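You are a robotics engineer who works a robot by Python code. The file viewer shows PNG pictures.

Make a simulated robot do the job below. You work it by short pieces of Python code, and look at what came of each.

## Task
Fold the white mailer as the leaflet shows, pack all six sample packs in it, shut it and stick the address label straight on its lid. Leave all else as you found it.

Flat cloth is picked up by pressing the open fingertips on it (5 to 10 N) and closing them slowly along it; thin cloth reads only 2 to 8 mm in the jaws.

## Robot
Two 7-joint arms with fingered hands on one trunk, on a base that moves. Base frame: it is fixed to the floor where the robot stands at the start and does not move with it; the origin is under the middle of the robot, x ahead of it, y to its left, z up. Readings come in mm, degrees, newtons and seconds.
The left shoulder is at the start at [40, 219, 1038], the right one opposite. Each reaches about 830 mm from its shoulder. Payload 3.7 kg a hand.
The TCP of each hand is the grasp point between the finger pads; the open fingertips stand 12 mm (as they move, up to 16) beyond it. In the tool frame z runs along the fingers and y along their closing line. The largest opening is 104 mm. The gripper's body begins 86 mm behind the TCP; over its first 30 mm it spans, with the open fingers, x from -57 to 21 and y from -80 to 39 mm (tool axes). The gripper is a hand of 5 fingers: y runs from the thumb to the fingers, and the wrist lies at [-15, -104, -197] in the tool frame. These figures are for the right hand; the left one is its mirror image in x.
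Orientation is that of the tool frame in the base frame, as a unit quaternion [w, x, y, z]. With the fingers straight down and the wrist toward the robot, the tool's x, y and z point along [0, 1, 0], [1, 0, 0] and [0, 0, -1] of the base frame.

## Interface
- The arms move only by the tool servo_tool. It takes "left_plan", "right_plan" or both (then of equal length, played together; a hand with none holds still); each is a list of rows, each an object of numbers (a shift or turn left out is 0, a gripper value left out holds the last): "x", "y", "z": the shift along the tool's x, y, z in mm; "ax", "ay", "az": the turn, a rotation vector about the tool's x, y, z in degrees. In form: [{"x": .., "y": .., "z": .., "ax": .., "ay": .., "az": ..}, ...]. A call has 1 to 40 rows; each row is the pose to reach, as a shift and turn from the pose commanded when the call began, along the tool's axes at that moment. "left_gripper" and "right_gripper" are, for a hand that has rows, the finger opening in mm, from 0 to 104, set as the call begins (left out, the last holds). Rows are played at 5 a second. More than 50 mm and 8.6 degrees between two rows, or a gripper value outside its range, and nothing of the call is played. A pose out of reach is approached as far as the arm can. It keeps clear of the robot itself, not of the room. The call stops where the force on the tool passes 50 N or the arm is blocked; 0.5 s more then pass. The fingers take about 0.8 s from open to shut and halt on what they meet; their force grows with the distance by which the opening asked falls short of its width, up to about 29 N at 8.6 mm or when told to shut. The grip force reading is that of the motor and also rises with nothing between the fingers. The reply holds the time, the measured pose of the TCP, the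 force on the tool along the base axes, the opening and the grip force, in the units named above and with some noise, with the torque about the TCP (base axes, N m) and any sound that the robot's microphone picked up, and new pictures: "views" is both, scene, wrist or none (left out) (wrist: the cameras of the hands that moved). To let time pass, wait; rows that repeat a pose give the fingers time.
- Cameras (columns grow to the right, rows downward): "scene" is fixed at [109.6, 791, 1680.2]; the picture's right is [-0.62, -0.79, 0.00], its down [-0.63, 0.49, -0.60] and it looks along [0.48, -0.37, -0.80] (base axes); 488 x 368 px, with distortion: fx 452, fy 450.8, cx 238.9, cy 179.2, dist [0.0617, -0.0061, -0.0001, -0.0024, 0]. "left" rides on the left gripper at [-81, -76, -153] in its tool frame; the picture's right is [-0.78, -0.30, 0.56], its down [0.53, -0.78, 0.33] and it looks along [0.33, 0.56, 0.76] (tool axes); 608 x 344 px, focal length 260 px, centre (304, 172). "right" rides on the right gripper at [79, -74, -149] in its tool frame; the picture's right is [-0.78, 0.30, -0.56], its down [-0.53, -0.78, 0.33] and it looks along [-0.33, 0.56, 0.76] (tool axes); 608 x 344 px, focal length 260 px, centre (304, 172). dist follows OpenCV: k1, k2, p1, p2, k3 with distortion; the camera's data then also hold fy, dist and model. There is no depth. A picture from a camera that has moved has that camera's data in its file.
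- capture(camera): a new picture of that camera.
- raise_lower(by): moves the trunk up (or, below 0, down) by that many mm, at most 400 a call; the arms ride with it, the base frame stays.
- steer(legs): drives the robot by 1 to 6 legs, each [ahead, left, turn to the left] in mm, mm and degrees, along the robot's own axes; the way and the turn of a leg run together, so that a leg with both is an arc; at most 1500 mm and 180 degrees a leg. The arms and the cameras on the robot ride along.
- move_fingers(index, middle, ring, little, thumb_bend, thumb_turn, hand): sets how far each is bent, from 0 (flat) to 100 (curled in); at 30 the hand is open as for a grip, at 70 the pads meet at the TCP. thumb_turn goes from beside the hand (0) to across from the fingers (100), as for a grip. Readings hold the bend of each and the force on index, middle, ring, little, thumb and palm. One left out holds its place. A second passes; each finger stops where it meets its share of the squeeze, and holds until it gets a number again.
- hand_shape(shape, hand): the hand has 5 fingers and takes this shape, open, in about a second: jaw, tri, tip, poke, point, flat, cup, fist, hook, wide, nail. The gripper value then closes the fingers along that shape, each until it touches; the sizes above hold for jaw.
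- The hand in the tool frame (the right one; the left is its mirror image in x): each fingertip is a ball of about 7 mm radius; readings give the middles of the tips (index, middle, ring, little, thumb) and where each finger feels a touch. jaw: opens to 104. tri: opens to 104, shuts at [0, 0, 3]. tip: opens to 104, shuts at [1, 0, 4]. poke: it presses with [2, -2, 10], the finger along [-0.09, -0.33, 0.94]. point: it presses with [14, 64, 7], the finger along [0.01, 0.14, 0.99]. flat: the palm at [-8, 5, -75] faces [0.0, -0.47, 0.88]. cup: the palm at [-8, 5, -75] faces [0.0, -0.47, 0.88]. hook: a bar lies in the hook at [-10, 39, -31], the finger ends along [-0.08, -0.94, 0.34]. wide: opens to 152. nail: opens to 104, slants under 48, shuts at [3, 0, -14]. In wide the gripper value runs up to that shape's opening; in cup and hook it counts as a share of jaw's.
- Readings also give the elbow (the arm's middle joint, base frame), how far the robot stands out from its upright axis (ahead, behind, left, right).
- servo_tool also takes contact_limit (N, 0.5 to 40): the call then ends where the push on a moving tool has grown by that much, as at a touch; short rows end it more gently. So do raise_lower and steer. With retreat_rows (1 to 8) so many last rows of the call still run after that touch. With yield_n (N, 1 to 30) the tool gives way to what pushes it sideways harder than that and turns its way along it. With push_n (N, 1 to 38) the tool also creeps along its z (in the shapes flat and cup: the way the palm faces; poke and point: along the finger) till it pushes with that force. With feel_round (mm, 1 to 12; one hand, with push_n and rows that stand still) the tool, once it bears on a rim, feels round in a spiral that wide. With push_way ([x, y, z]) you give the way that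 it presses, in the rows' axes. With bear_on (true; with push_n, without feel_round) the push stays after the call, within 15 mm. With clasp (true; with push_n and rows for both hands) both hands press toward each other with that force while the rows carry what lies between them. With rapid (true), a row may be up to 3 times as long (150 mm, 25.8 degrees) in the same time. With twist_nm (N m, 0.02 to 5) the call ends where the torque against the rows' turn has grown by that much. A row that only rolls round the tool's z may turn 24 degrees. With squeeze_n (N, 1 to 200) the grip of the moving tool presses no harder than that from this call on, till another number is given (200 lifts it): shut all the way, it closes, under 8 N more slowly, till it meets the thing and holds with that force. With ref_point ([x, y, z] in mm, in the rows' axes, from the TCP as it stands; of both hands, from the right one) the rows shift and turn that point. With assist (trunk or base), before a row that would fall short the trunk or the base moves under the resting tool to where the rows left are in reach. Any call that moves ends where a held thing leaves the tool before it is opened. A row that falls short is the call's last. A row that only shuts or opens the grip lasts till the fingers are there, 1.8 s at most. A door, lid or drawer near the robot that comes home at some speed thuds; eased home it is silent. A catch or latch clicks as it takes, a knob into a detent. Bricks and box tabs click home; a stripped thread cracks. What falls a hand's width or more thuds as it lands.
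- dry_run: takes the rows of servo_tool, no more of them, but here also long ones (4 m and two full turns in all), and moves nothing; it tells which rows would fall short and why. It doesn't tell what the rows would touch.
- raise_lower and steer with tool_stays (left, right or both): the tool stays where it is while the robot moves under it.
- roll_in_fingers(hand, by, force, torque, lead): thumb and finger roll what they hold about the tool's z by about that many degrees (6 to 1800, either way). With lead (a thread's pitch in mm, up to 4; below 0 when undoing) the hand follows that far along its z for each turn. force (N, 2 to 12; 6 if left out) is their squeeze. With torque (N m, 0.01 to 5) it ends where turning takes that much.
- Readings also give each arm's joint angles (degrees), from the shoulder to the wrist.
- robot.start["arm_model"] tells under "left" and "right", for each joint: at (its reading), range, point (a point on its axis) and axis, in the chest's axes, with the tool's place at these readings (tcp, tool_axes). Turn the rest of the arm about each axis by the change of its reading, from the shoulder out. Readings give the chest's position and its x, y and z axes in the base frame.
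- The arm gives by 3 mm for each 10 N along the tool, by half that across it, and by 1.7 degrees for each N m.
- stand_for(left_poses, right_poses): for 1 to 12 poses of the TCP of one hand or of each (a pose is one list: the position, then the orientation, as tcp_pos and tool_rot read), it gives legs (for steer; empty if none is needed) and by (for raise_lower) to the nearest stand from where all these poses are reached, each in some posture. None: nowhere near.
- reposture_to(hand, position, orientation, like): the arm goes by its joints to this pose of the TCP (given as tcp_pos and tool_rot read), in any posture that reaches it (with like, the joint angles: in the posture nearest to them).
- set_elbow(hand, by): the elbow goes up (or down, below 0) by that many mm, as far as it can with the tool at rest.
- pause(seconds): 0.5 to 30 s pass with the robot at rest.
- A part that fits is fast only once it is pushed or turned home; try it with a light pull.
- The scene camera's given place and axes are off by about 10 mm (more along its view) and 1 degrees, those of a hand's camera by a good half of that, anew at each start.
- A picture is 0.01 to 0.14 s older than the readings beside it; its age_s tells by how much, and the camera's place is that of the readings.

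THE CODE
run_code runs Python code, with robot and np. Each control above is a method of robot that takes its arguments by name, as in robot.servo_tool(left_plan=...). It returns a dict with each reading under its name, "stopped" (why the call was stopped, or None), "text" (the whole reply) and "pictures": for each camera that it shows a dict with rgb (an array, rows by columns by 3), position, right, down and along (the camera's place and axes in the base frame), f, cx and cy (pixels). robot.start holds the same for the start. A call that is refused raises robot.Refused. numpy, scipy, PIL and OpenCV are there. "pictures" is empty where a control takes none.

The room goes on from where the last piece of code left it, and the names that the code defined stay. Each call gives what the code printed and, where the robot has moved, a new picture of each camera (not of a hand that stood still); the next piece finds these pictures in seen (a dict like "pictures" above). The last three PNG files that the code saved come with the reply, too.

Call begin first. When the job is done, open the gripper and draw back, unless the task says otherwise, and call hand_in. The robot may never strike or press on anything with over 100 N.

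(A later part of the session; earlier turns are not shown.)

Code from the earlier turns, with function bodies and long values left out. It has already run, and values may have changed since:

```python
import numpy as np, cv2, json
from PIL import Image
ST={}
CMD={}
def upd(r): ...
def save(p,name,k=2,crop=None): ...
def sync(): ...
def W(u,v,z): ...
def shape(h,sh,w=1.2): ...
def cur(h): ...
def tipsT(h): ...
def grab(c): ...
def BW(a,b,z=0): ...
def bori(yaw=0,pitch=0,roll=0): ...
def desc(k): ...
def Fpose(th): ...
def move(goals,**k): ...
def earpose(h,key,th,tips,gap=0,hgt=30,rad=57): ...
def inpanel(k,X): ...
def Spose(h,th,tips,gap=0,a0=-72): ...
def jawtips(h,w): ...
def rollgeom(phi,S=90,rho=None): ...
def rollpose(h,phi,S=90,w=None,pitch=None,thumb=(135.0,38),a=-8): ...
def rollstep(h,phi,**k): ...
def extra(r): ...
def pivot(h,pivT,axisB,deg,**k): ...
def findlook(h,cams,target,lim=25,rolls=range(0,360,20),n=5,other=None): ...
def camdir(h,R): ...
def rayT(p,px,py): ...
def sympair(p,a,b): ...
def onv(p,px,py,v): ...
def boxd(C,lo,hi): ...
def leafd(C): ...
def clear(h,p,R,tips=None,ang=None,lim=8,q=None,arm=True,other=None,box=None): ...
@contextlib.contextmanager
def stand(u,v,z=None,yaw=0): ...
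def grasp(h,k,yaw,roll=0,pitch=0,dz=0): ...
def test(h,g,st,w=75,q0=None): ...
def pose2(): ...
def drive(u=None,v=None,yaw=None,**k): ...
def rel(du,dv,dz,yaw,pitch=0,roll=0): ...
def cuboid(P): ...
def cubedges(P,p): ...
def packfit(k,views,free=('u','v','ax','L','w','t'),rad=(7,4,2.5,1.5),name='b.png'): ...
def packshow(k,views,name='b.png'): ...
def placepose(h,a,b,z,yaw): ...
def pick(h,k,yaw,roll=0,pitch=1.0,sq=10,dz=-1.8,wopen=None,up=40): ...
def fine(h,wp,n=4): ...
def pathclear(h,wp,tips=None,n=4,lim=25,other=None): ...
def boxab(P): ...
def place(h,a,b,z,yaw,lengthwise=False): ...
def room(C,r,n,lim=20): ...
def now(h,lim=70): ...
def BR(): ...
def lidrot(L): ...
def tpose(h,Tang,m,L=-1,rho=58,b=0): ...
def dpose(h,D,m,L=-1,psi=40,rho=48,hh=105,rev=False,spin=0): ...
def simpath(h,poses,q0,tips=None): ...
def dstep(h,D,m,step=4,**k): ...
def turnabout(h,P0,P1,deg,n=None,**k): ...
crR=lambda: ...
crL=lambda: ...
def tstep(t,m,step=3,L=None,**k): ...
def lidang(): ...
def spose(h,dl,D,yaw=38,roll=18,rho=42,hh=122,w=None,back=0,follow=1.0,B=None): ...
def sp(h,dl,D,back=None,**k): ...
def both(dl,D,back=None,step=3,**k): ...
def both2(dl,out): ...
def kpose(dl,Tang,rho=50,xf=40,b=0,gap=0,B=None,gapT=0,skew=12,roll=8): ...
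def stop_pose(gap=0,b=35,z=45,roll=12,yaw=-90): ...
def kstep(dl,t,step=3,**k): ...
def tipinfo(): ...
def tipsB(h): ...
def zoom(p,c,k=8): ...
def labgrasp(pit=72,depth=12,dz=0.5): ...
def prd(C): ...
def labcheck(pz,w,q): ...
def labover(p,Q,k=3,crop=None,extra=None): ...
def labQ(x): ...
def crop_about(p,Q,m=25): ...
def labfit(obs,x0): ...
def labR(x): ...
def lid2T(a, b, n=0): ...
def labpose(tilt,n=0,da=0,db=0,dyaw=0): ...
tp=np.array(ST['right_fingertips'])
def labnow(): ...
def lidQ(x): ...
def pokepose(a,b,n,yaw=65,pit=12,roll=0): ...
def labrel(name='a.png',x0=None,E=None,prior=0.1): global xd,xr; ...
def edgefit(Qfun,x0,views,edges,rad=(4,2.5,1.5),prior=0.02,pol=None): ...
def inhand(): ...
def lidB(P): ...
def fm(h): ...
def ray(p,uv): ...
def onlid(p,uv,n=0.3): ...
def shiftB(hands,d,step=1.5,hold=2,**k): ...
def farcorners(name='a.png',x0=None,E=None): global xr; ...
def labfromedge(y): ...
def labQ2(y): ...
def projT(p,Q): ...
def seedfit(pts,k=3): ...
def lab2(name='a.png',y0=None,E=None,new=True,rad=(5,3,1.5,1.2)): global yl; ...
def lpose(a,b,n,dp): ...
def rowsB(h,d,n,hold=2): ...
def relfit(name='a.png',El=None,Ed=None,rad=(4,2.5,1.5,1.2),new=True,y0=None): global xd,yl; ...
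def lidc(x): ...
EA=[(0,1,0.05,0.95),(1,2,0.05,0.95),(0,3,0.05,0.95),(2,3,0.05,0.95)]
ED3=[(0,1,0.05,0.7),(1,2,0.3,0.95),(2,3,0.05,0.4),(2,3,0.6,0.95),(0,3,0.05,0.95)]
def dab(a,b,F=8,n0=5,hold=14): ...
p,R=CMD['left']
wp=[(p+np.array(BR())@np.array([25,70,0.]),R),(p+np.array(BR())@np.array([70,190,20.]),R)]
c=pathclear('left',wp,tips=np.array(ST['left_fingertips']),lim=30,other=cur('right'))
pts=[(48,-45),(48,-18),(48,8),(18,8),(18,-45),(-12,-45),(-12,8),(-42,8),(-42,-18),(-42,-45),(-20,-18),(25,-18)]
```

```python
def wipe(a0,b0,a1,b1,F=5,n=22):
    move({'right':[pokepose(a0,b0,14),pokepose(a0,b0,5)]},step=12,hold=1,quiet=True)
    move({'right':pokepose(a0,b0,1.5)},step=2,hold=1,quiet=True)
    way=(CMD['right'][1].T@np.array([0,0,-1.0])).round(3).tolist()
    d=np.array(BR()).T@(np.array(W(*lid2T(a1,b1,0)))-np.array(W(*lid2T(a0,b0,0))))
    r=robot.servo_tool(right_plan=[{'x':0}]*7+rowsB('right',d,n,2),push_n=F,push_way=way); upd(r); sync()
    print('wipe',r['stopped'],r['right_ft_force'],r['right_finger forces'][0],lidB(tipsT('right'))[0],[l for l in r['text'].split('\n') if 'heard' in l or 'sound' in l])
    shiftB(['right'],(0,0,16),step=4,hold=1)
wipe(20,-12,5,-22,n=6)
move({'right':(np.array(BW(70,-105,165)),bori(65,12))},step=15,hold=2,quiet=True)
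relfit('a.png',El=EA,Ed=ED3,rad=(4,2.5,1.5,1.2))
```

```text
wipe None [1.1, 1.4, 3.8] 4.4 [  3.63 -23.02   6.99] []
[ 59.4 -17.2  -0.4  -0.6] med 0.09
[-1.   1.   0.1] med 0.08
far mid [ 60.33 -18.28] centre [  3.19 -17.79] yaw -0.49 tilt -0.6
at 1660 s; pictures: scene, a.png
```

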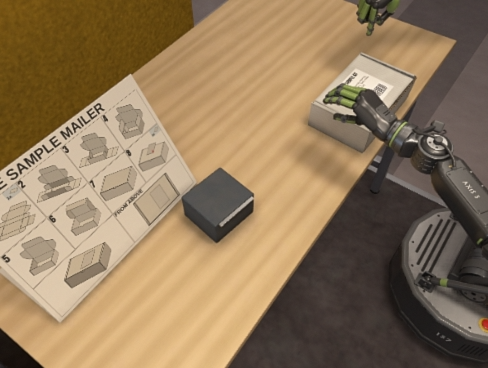

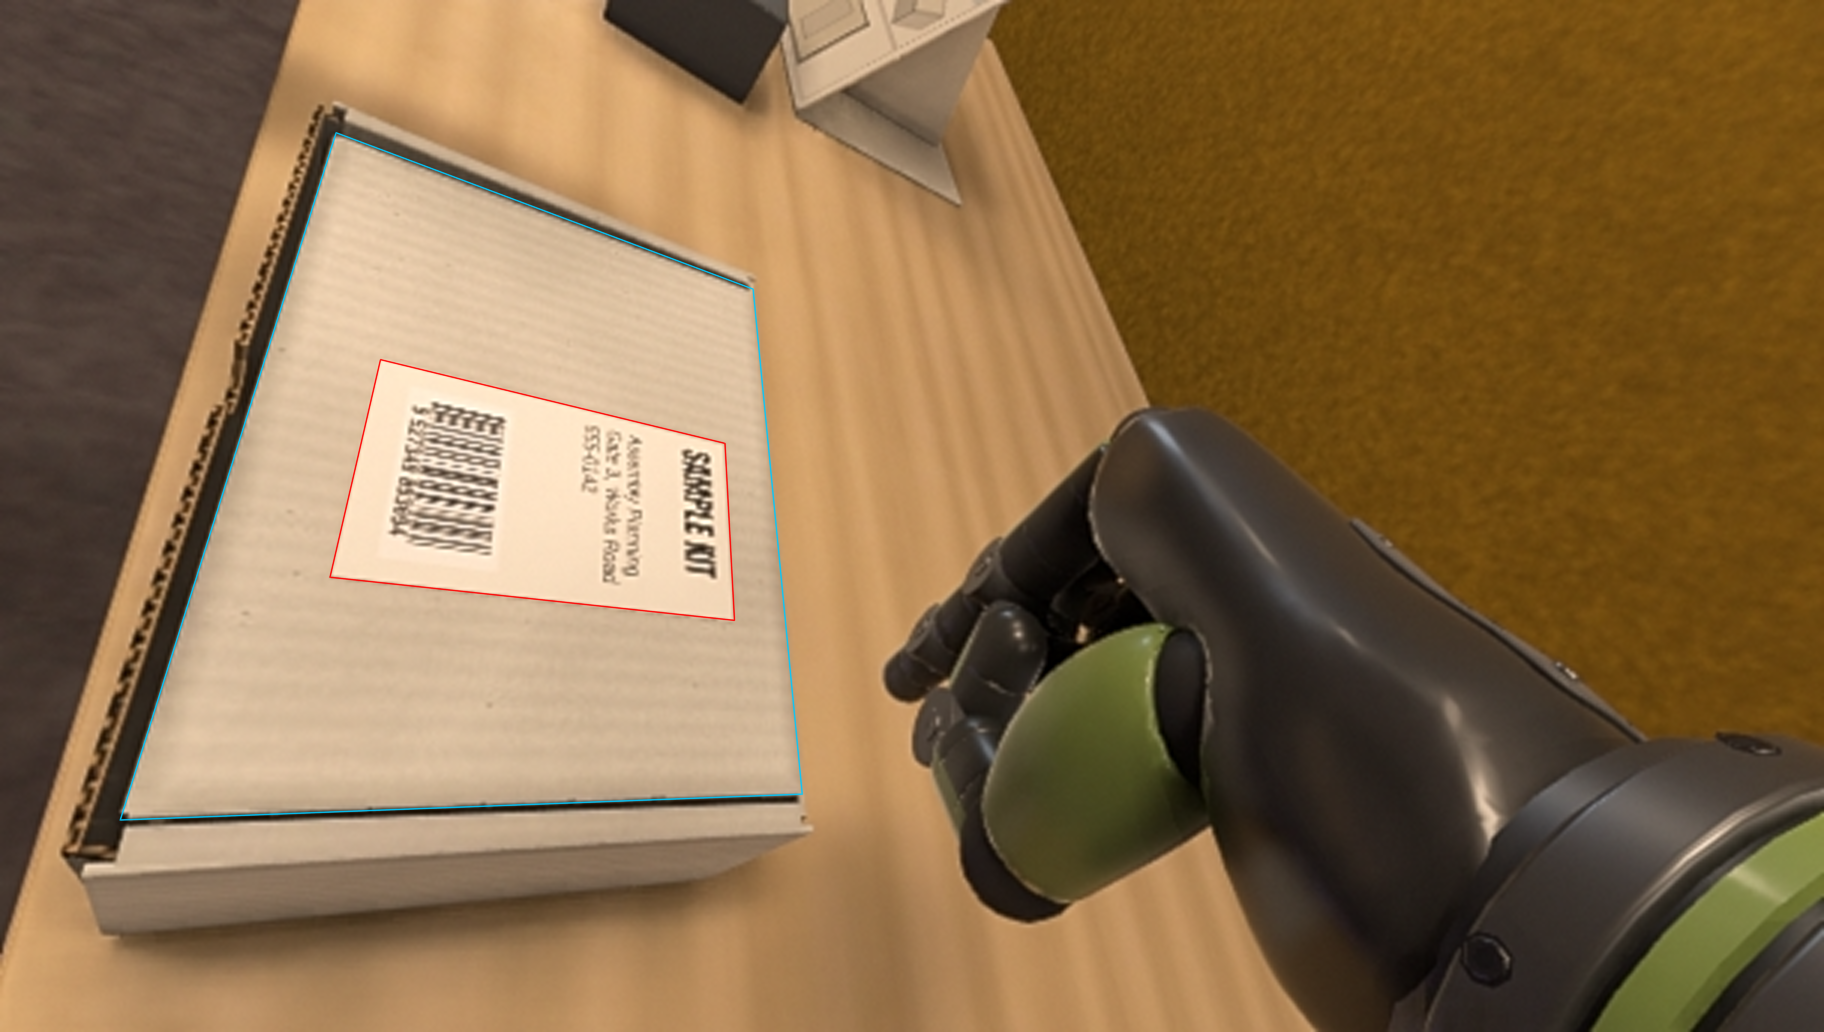

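```python
for b in (-47,-28,-8,11):
    wipe(52,b,-46,b,F=6,n=26)
move({'right':(np.array(BW(70,-105,165)),bori(65,12))},step=15,hold=2,quiet=True)
relfit('a.png',El=EA,Ed=ED3,rad=(4,2.5,1.5,1.2))
save(grab('left'),'left.png',k=2)
```

```text
wipe None [2.3, 1.5, 6.0] 6.1 [-43.36 -42.06   6.36] []
wipe None [1.0, 0.1, 4.6] 5.0 [-46.6  -25.46   7.  ] []
wipe None [2.0, 0.9, 6.8] 7.3 [-46.01  -4.27   8.3 ] []
wipe None [2.1, 2.1, 5.6] 5.9 [-45.39  13.61   6.84] []
[ 58.4 -16.5  -0.1  -0.1] med 0.07
[-2.2  1.4  0.2] med 0.07
far mid [ 60.53 -18.05] centre [  3.38 -17.77] yaw -0.29 tilt -0.1
at 1709 s; pictures: scene, a.png, left.png
```

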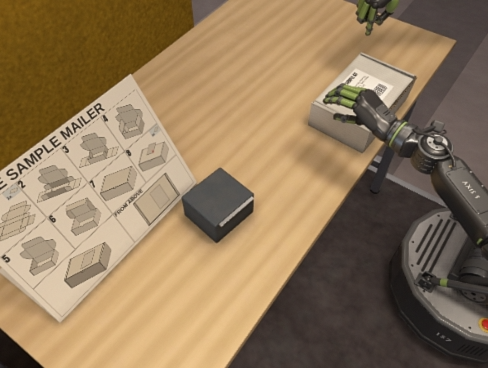

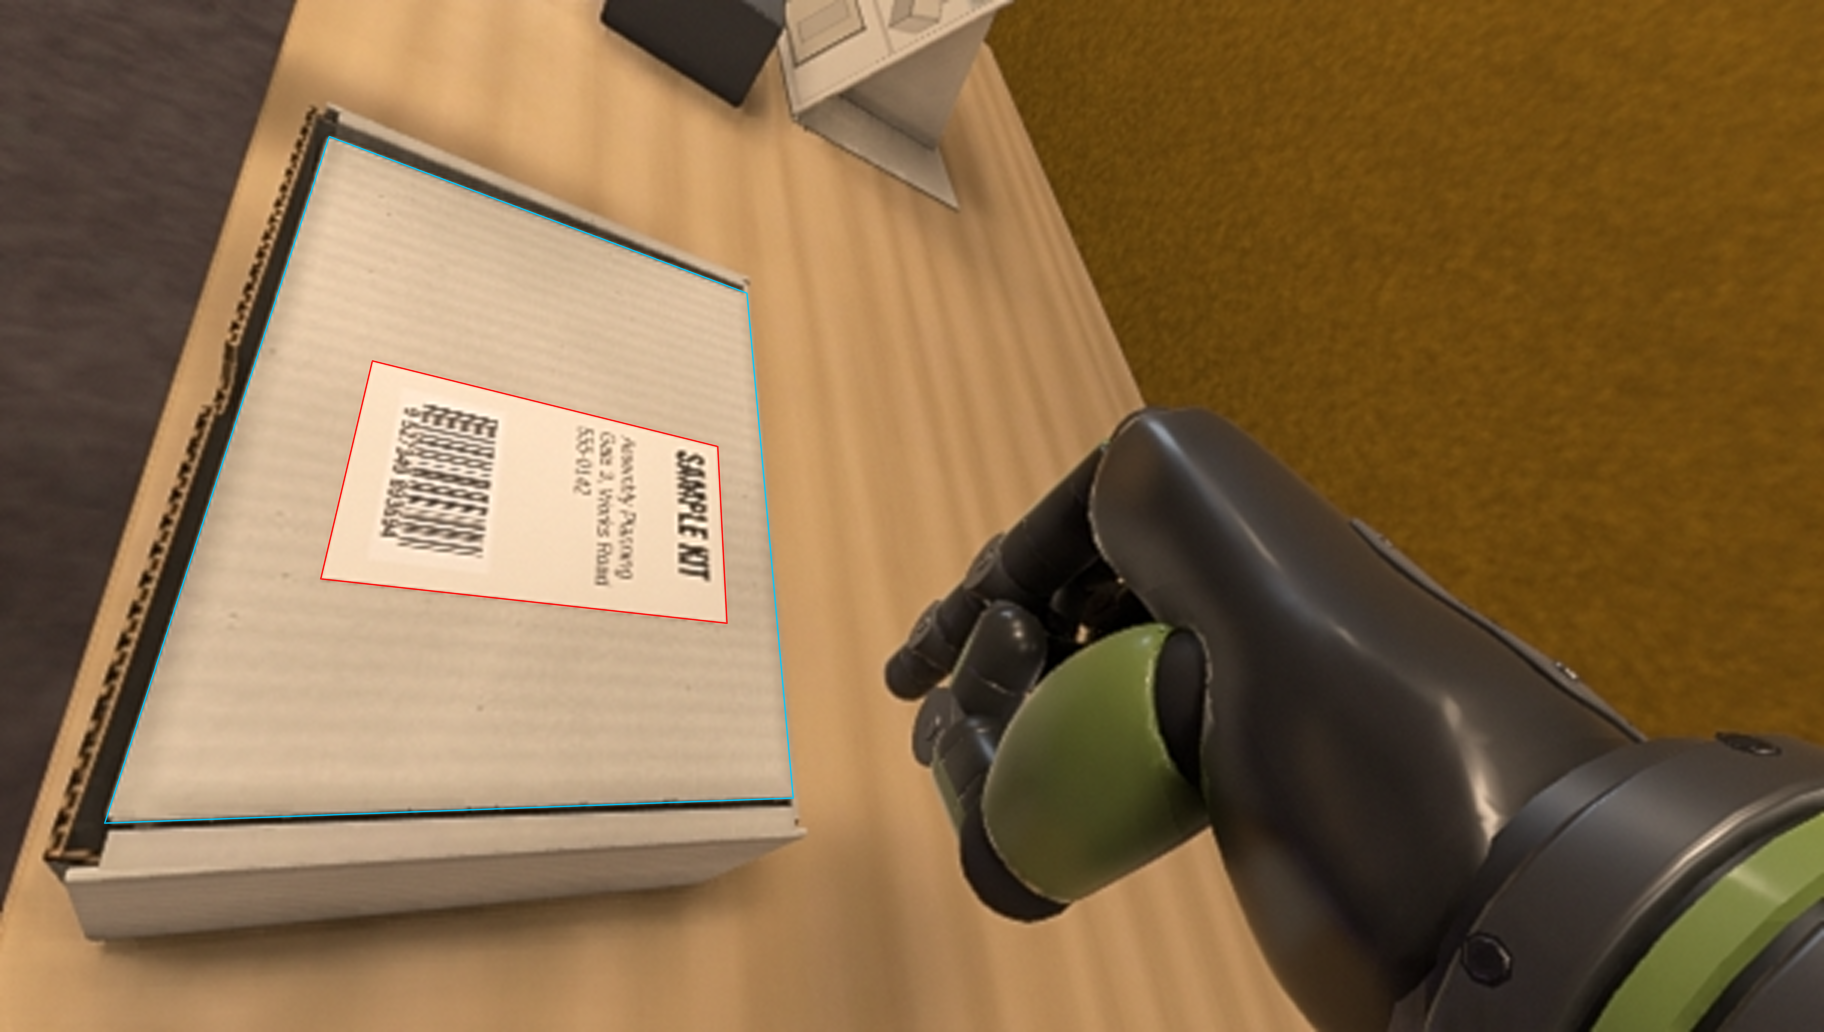

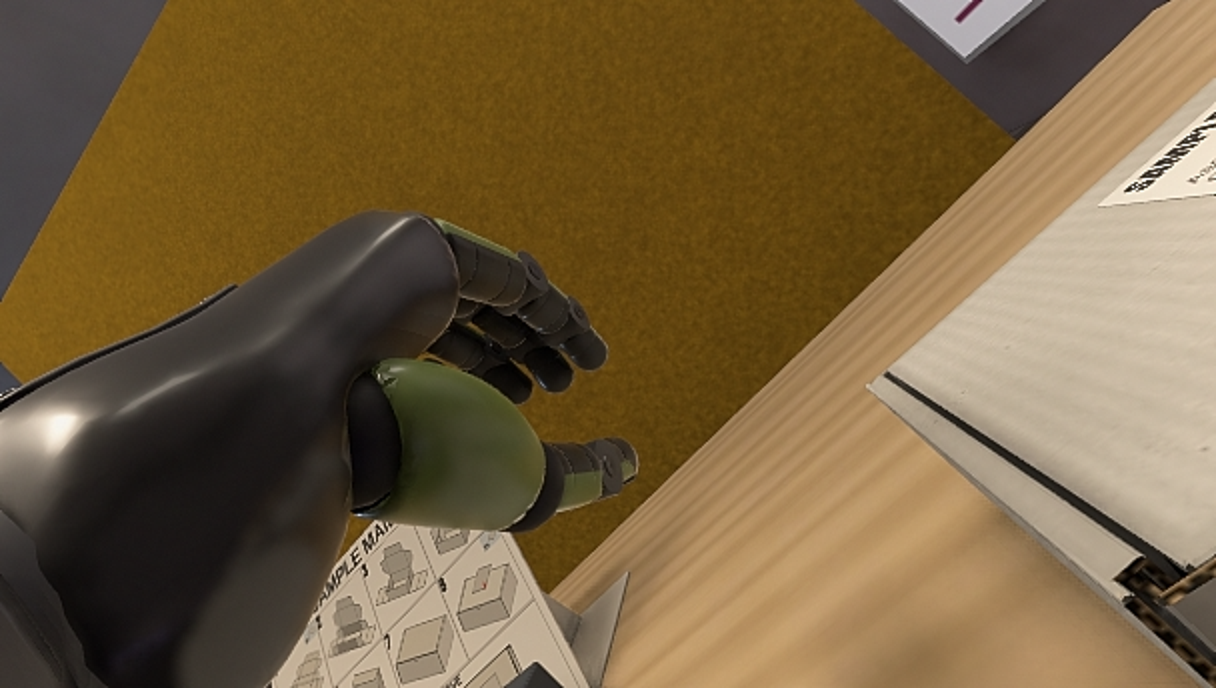

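```python
sync()
pl,Rl=CMD['left']; pr,Rr=CMD['right']
gl=[(pl+np.array([0,0,50.])+np.array(BR())@np.array([15,20,0.]),Rl)]; gr=[(pr+np.array([0,0,60.])+np.array(BR())@np.array([-40,-60,0.]),Rr)]
cl=pathclear('left',gl,tips=np.array(ST['left_fingertips']),lim=30,other=cur('right')); cr=pathclear('right',gr,tips=tp,lim=30,other=cur('left'))
print(cl,cr)
if not cl and not cr:
    r=move({'left':gl[0],'right':gr[0]},step=15,hold=1,quiet=True); print(r['stopped'])
    shape('left','jaw'); shape('right','jaw')
    r=robot.servo_tool(left_plan=[{'x':0}]*4,right_plan=[{'x':0}]*4,left_gripper=104,right_gripper=104,squeeze_n=200); upd(r); sync()
    print(r['left_width'],r['right_width'],tipsB('left'),tipsB('right'))
    r=robot.steer(legs=[[-260,0,0]]); upd(r); sync(); print(r['stopped'],r['robot x, y, heading'])
    print(tipsT('left'),tipsT('right'))
```

```text
left [ -8.  78.  -0. 125. -14. -27.  77.] elbow [ 120.19  214.98 1059.06] {}
right [ 73.  29. -50.  90.  82. -72. -11.] elbow [ 386.38 -673.19 1055.53] {}
{} {}
None
96.5 102.1 [[ 34.1 201.9 257.9]
 [ 37.7 218.8 262.6]
 [ 35.8 234.  269.9]
 [ 20.2 249.  281.5]
 [-35.6 233.3 170.1]] [[  48.1 -114.2  232.6]
 [  65.6 -116.9  234.4]
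 [  79.4 -124.8  237.6]
 [  90.  -137.3  254.5]
 [   6.2 -217.9  211. ]]
None [-100.7, -351.5, 16.4]
[[ 369.25   15.4  1059.48]
 [ 373.42   32.11 1064.18]
 [ 372.01   47.36 1071.49]
 [ 356.88   62.88 1083.05]
 [ 300.81   49.1   971.59]] [[ 371.67 -302.   1033.01]
 [ 389.15 -305.34 1034.8 ]
 [ 402.64 -313.66 1037.99]
 [ 412.83 -326.51 1054.93]
 [ 326.45 -404.25 1011.38]]
at 1720 s; pictures: scene, right, left
```

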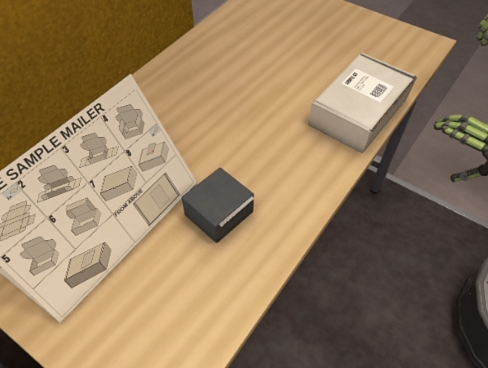

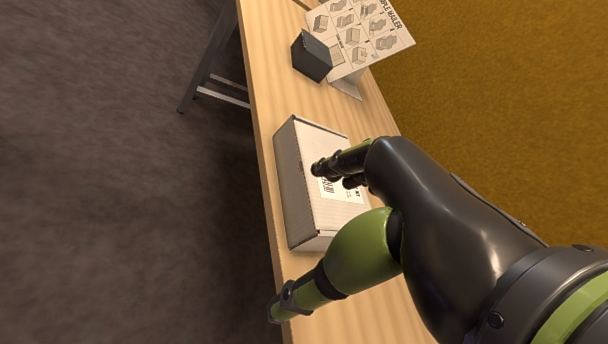

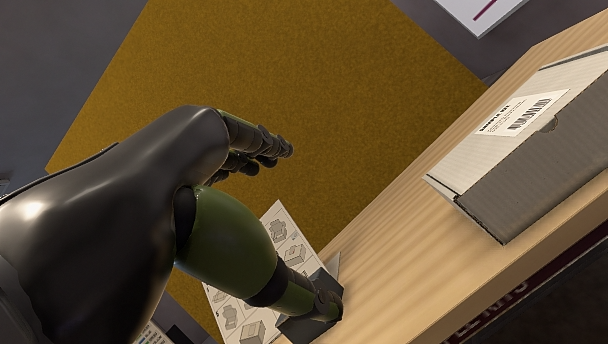

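```python
r=robot.pause(seconds=10); upd(r)
now=robot.capture(camera='scene')['pictures']['scene']['rgb']
st=robot.start['pictures']['scene']['rgb']
im=np.concatenate([st,now],1); Image.fromarray(im).resize((im.shape[1]*2,im.shape[0]*2),Image.BICUBIC).save('cmp.png')
Image.fromarray(now).crop((295,40,430,160)).resize((1080,960),Image.BICUBIC).save('box.png')
l=robot.capture(camera='left')['pictures']['left']['rgb']
Image.fromarray(l).crop((400,30,608,270)).resize((1040,1200),Image.BICUBIC).save('boxl.png')
```

```text
at 1733 s; pictures: scene, cmp.png, box.png, boxl.png
```

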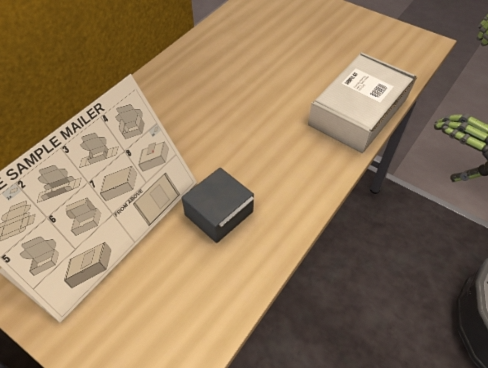

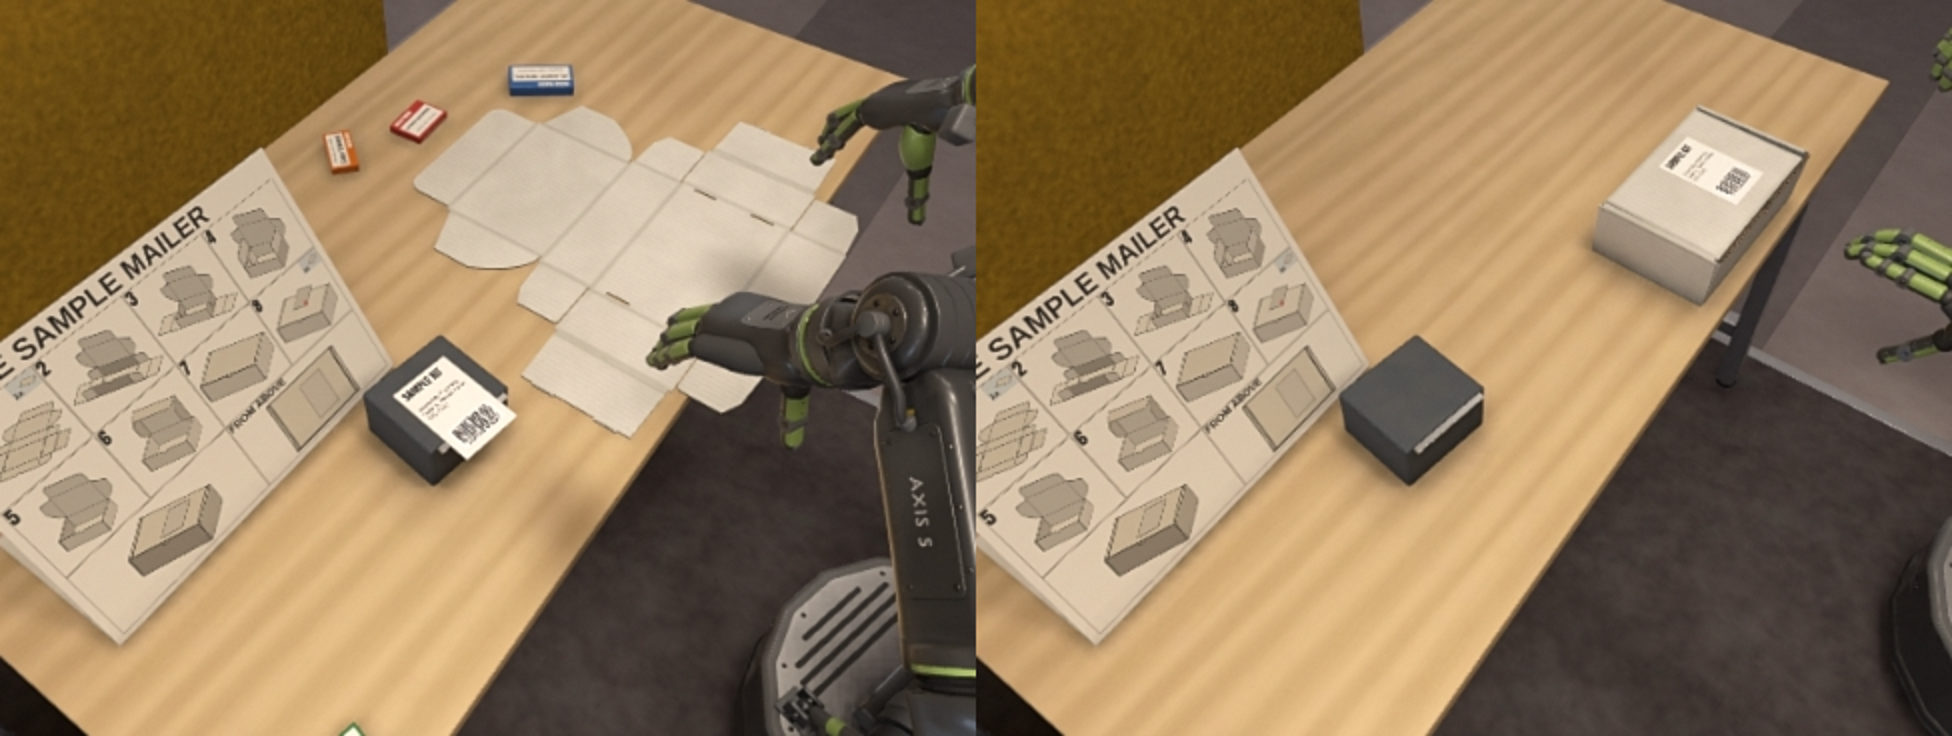

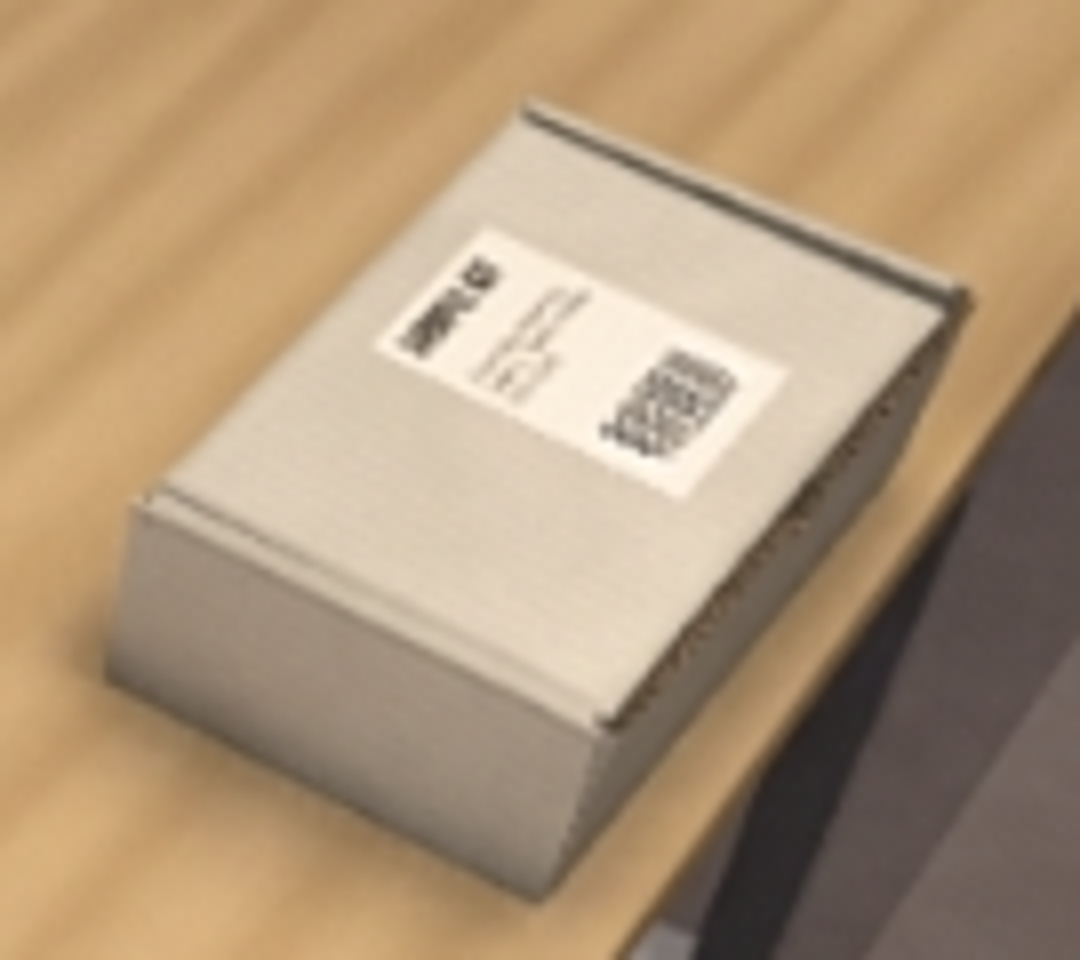

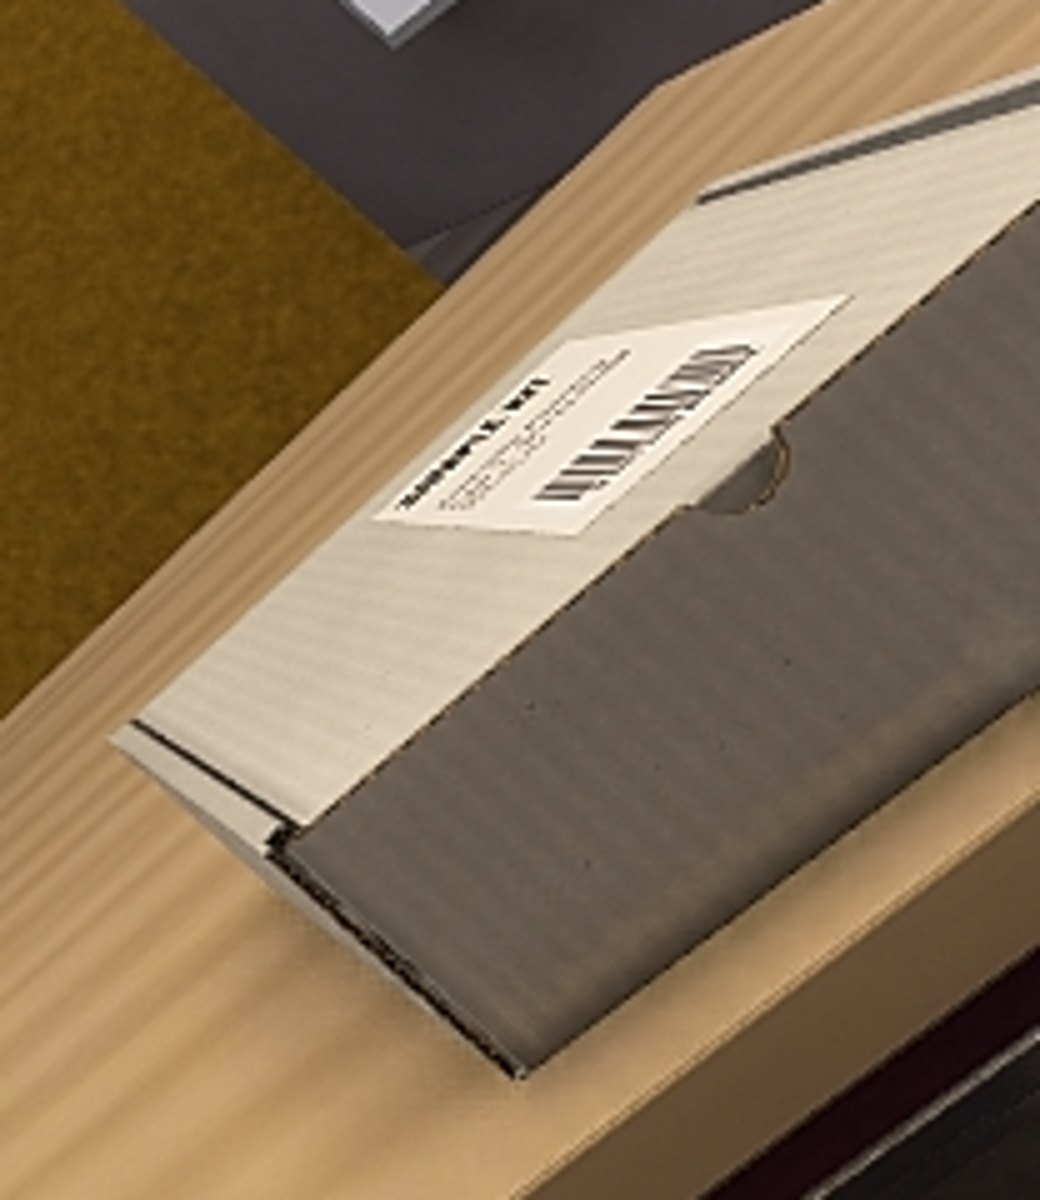

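Request:
hand_in()

```text
Handed in.
```

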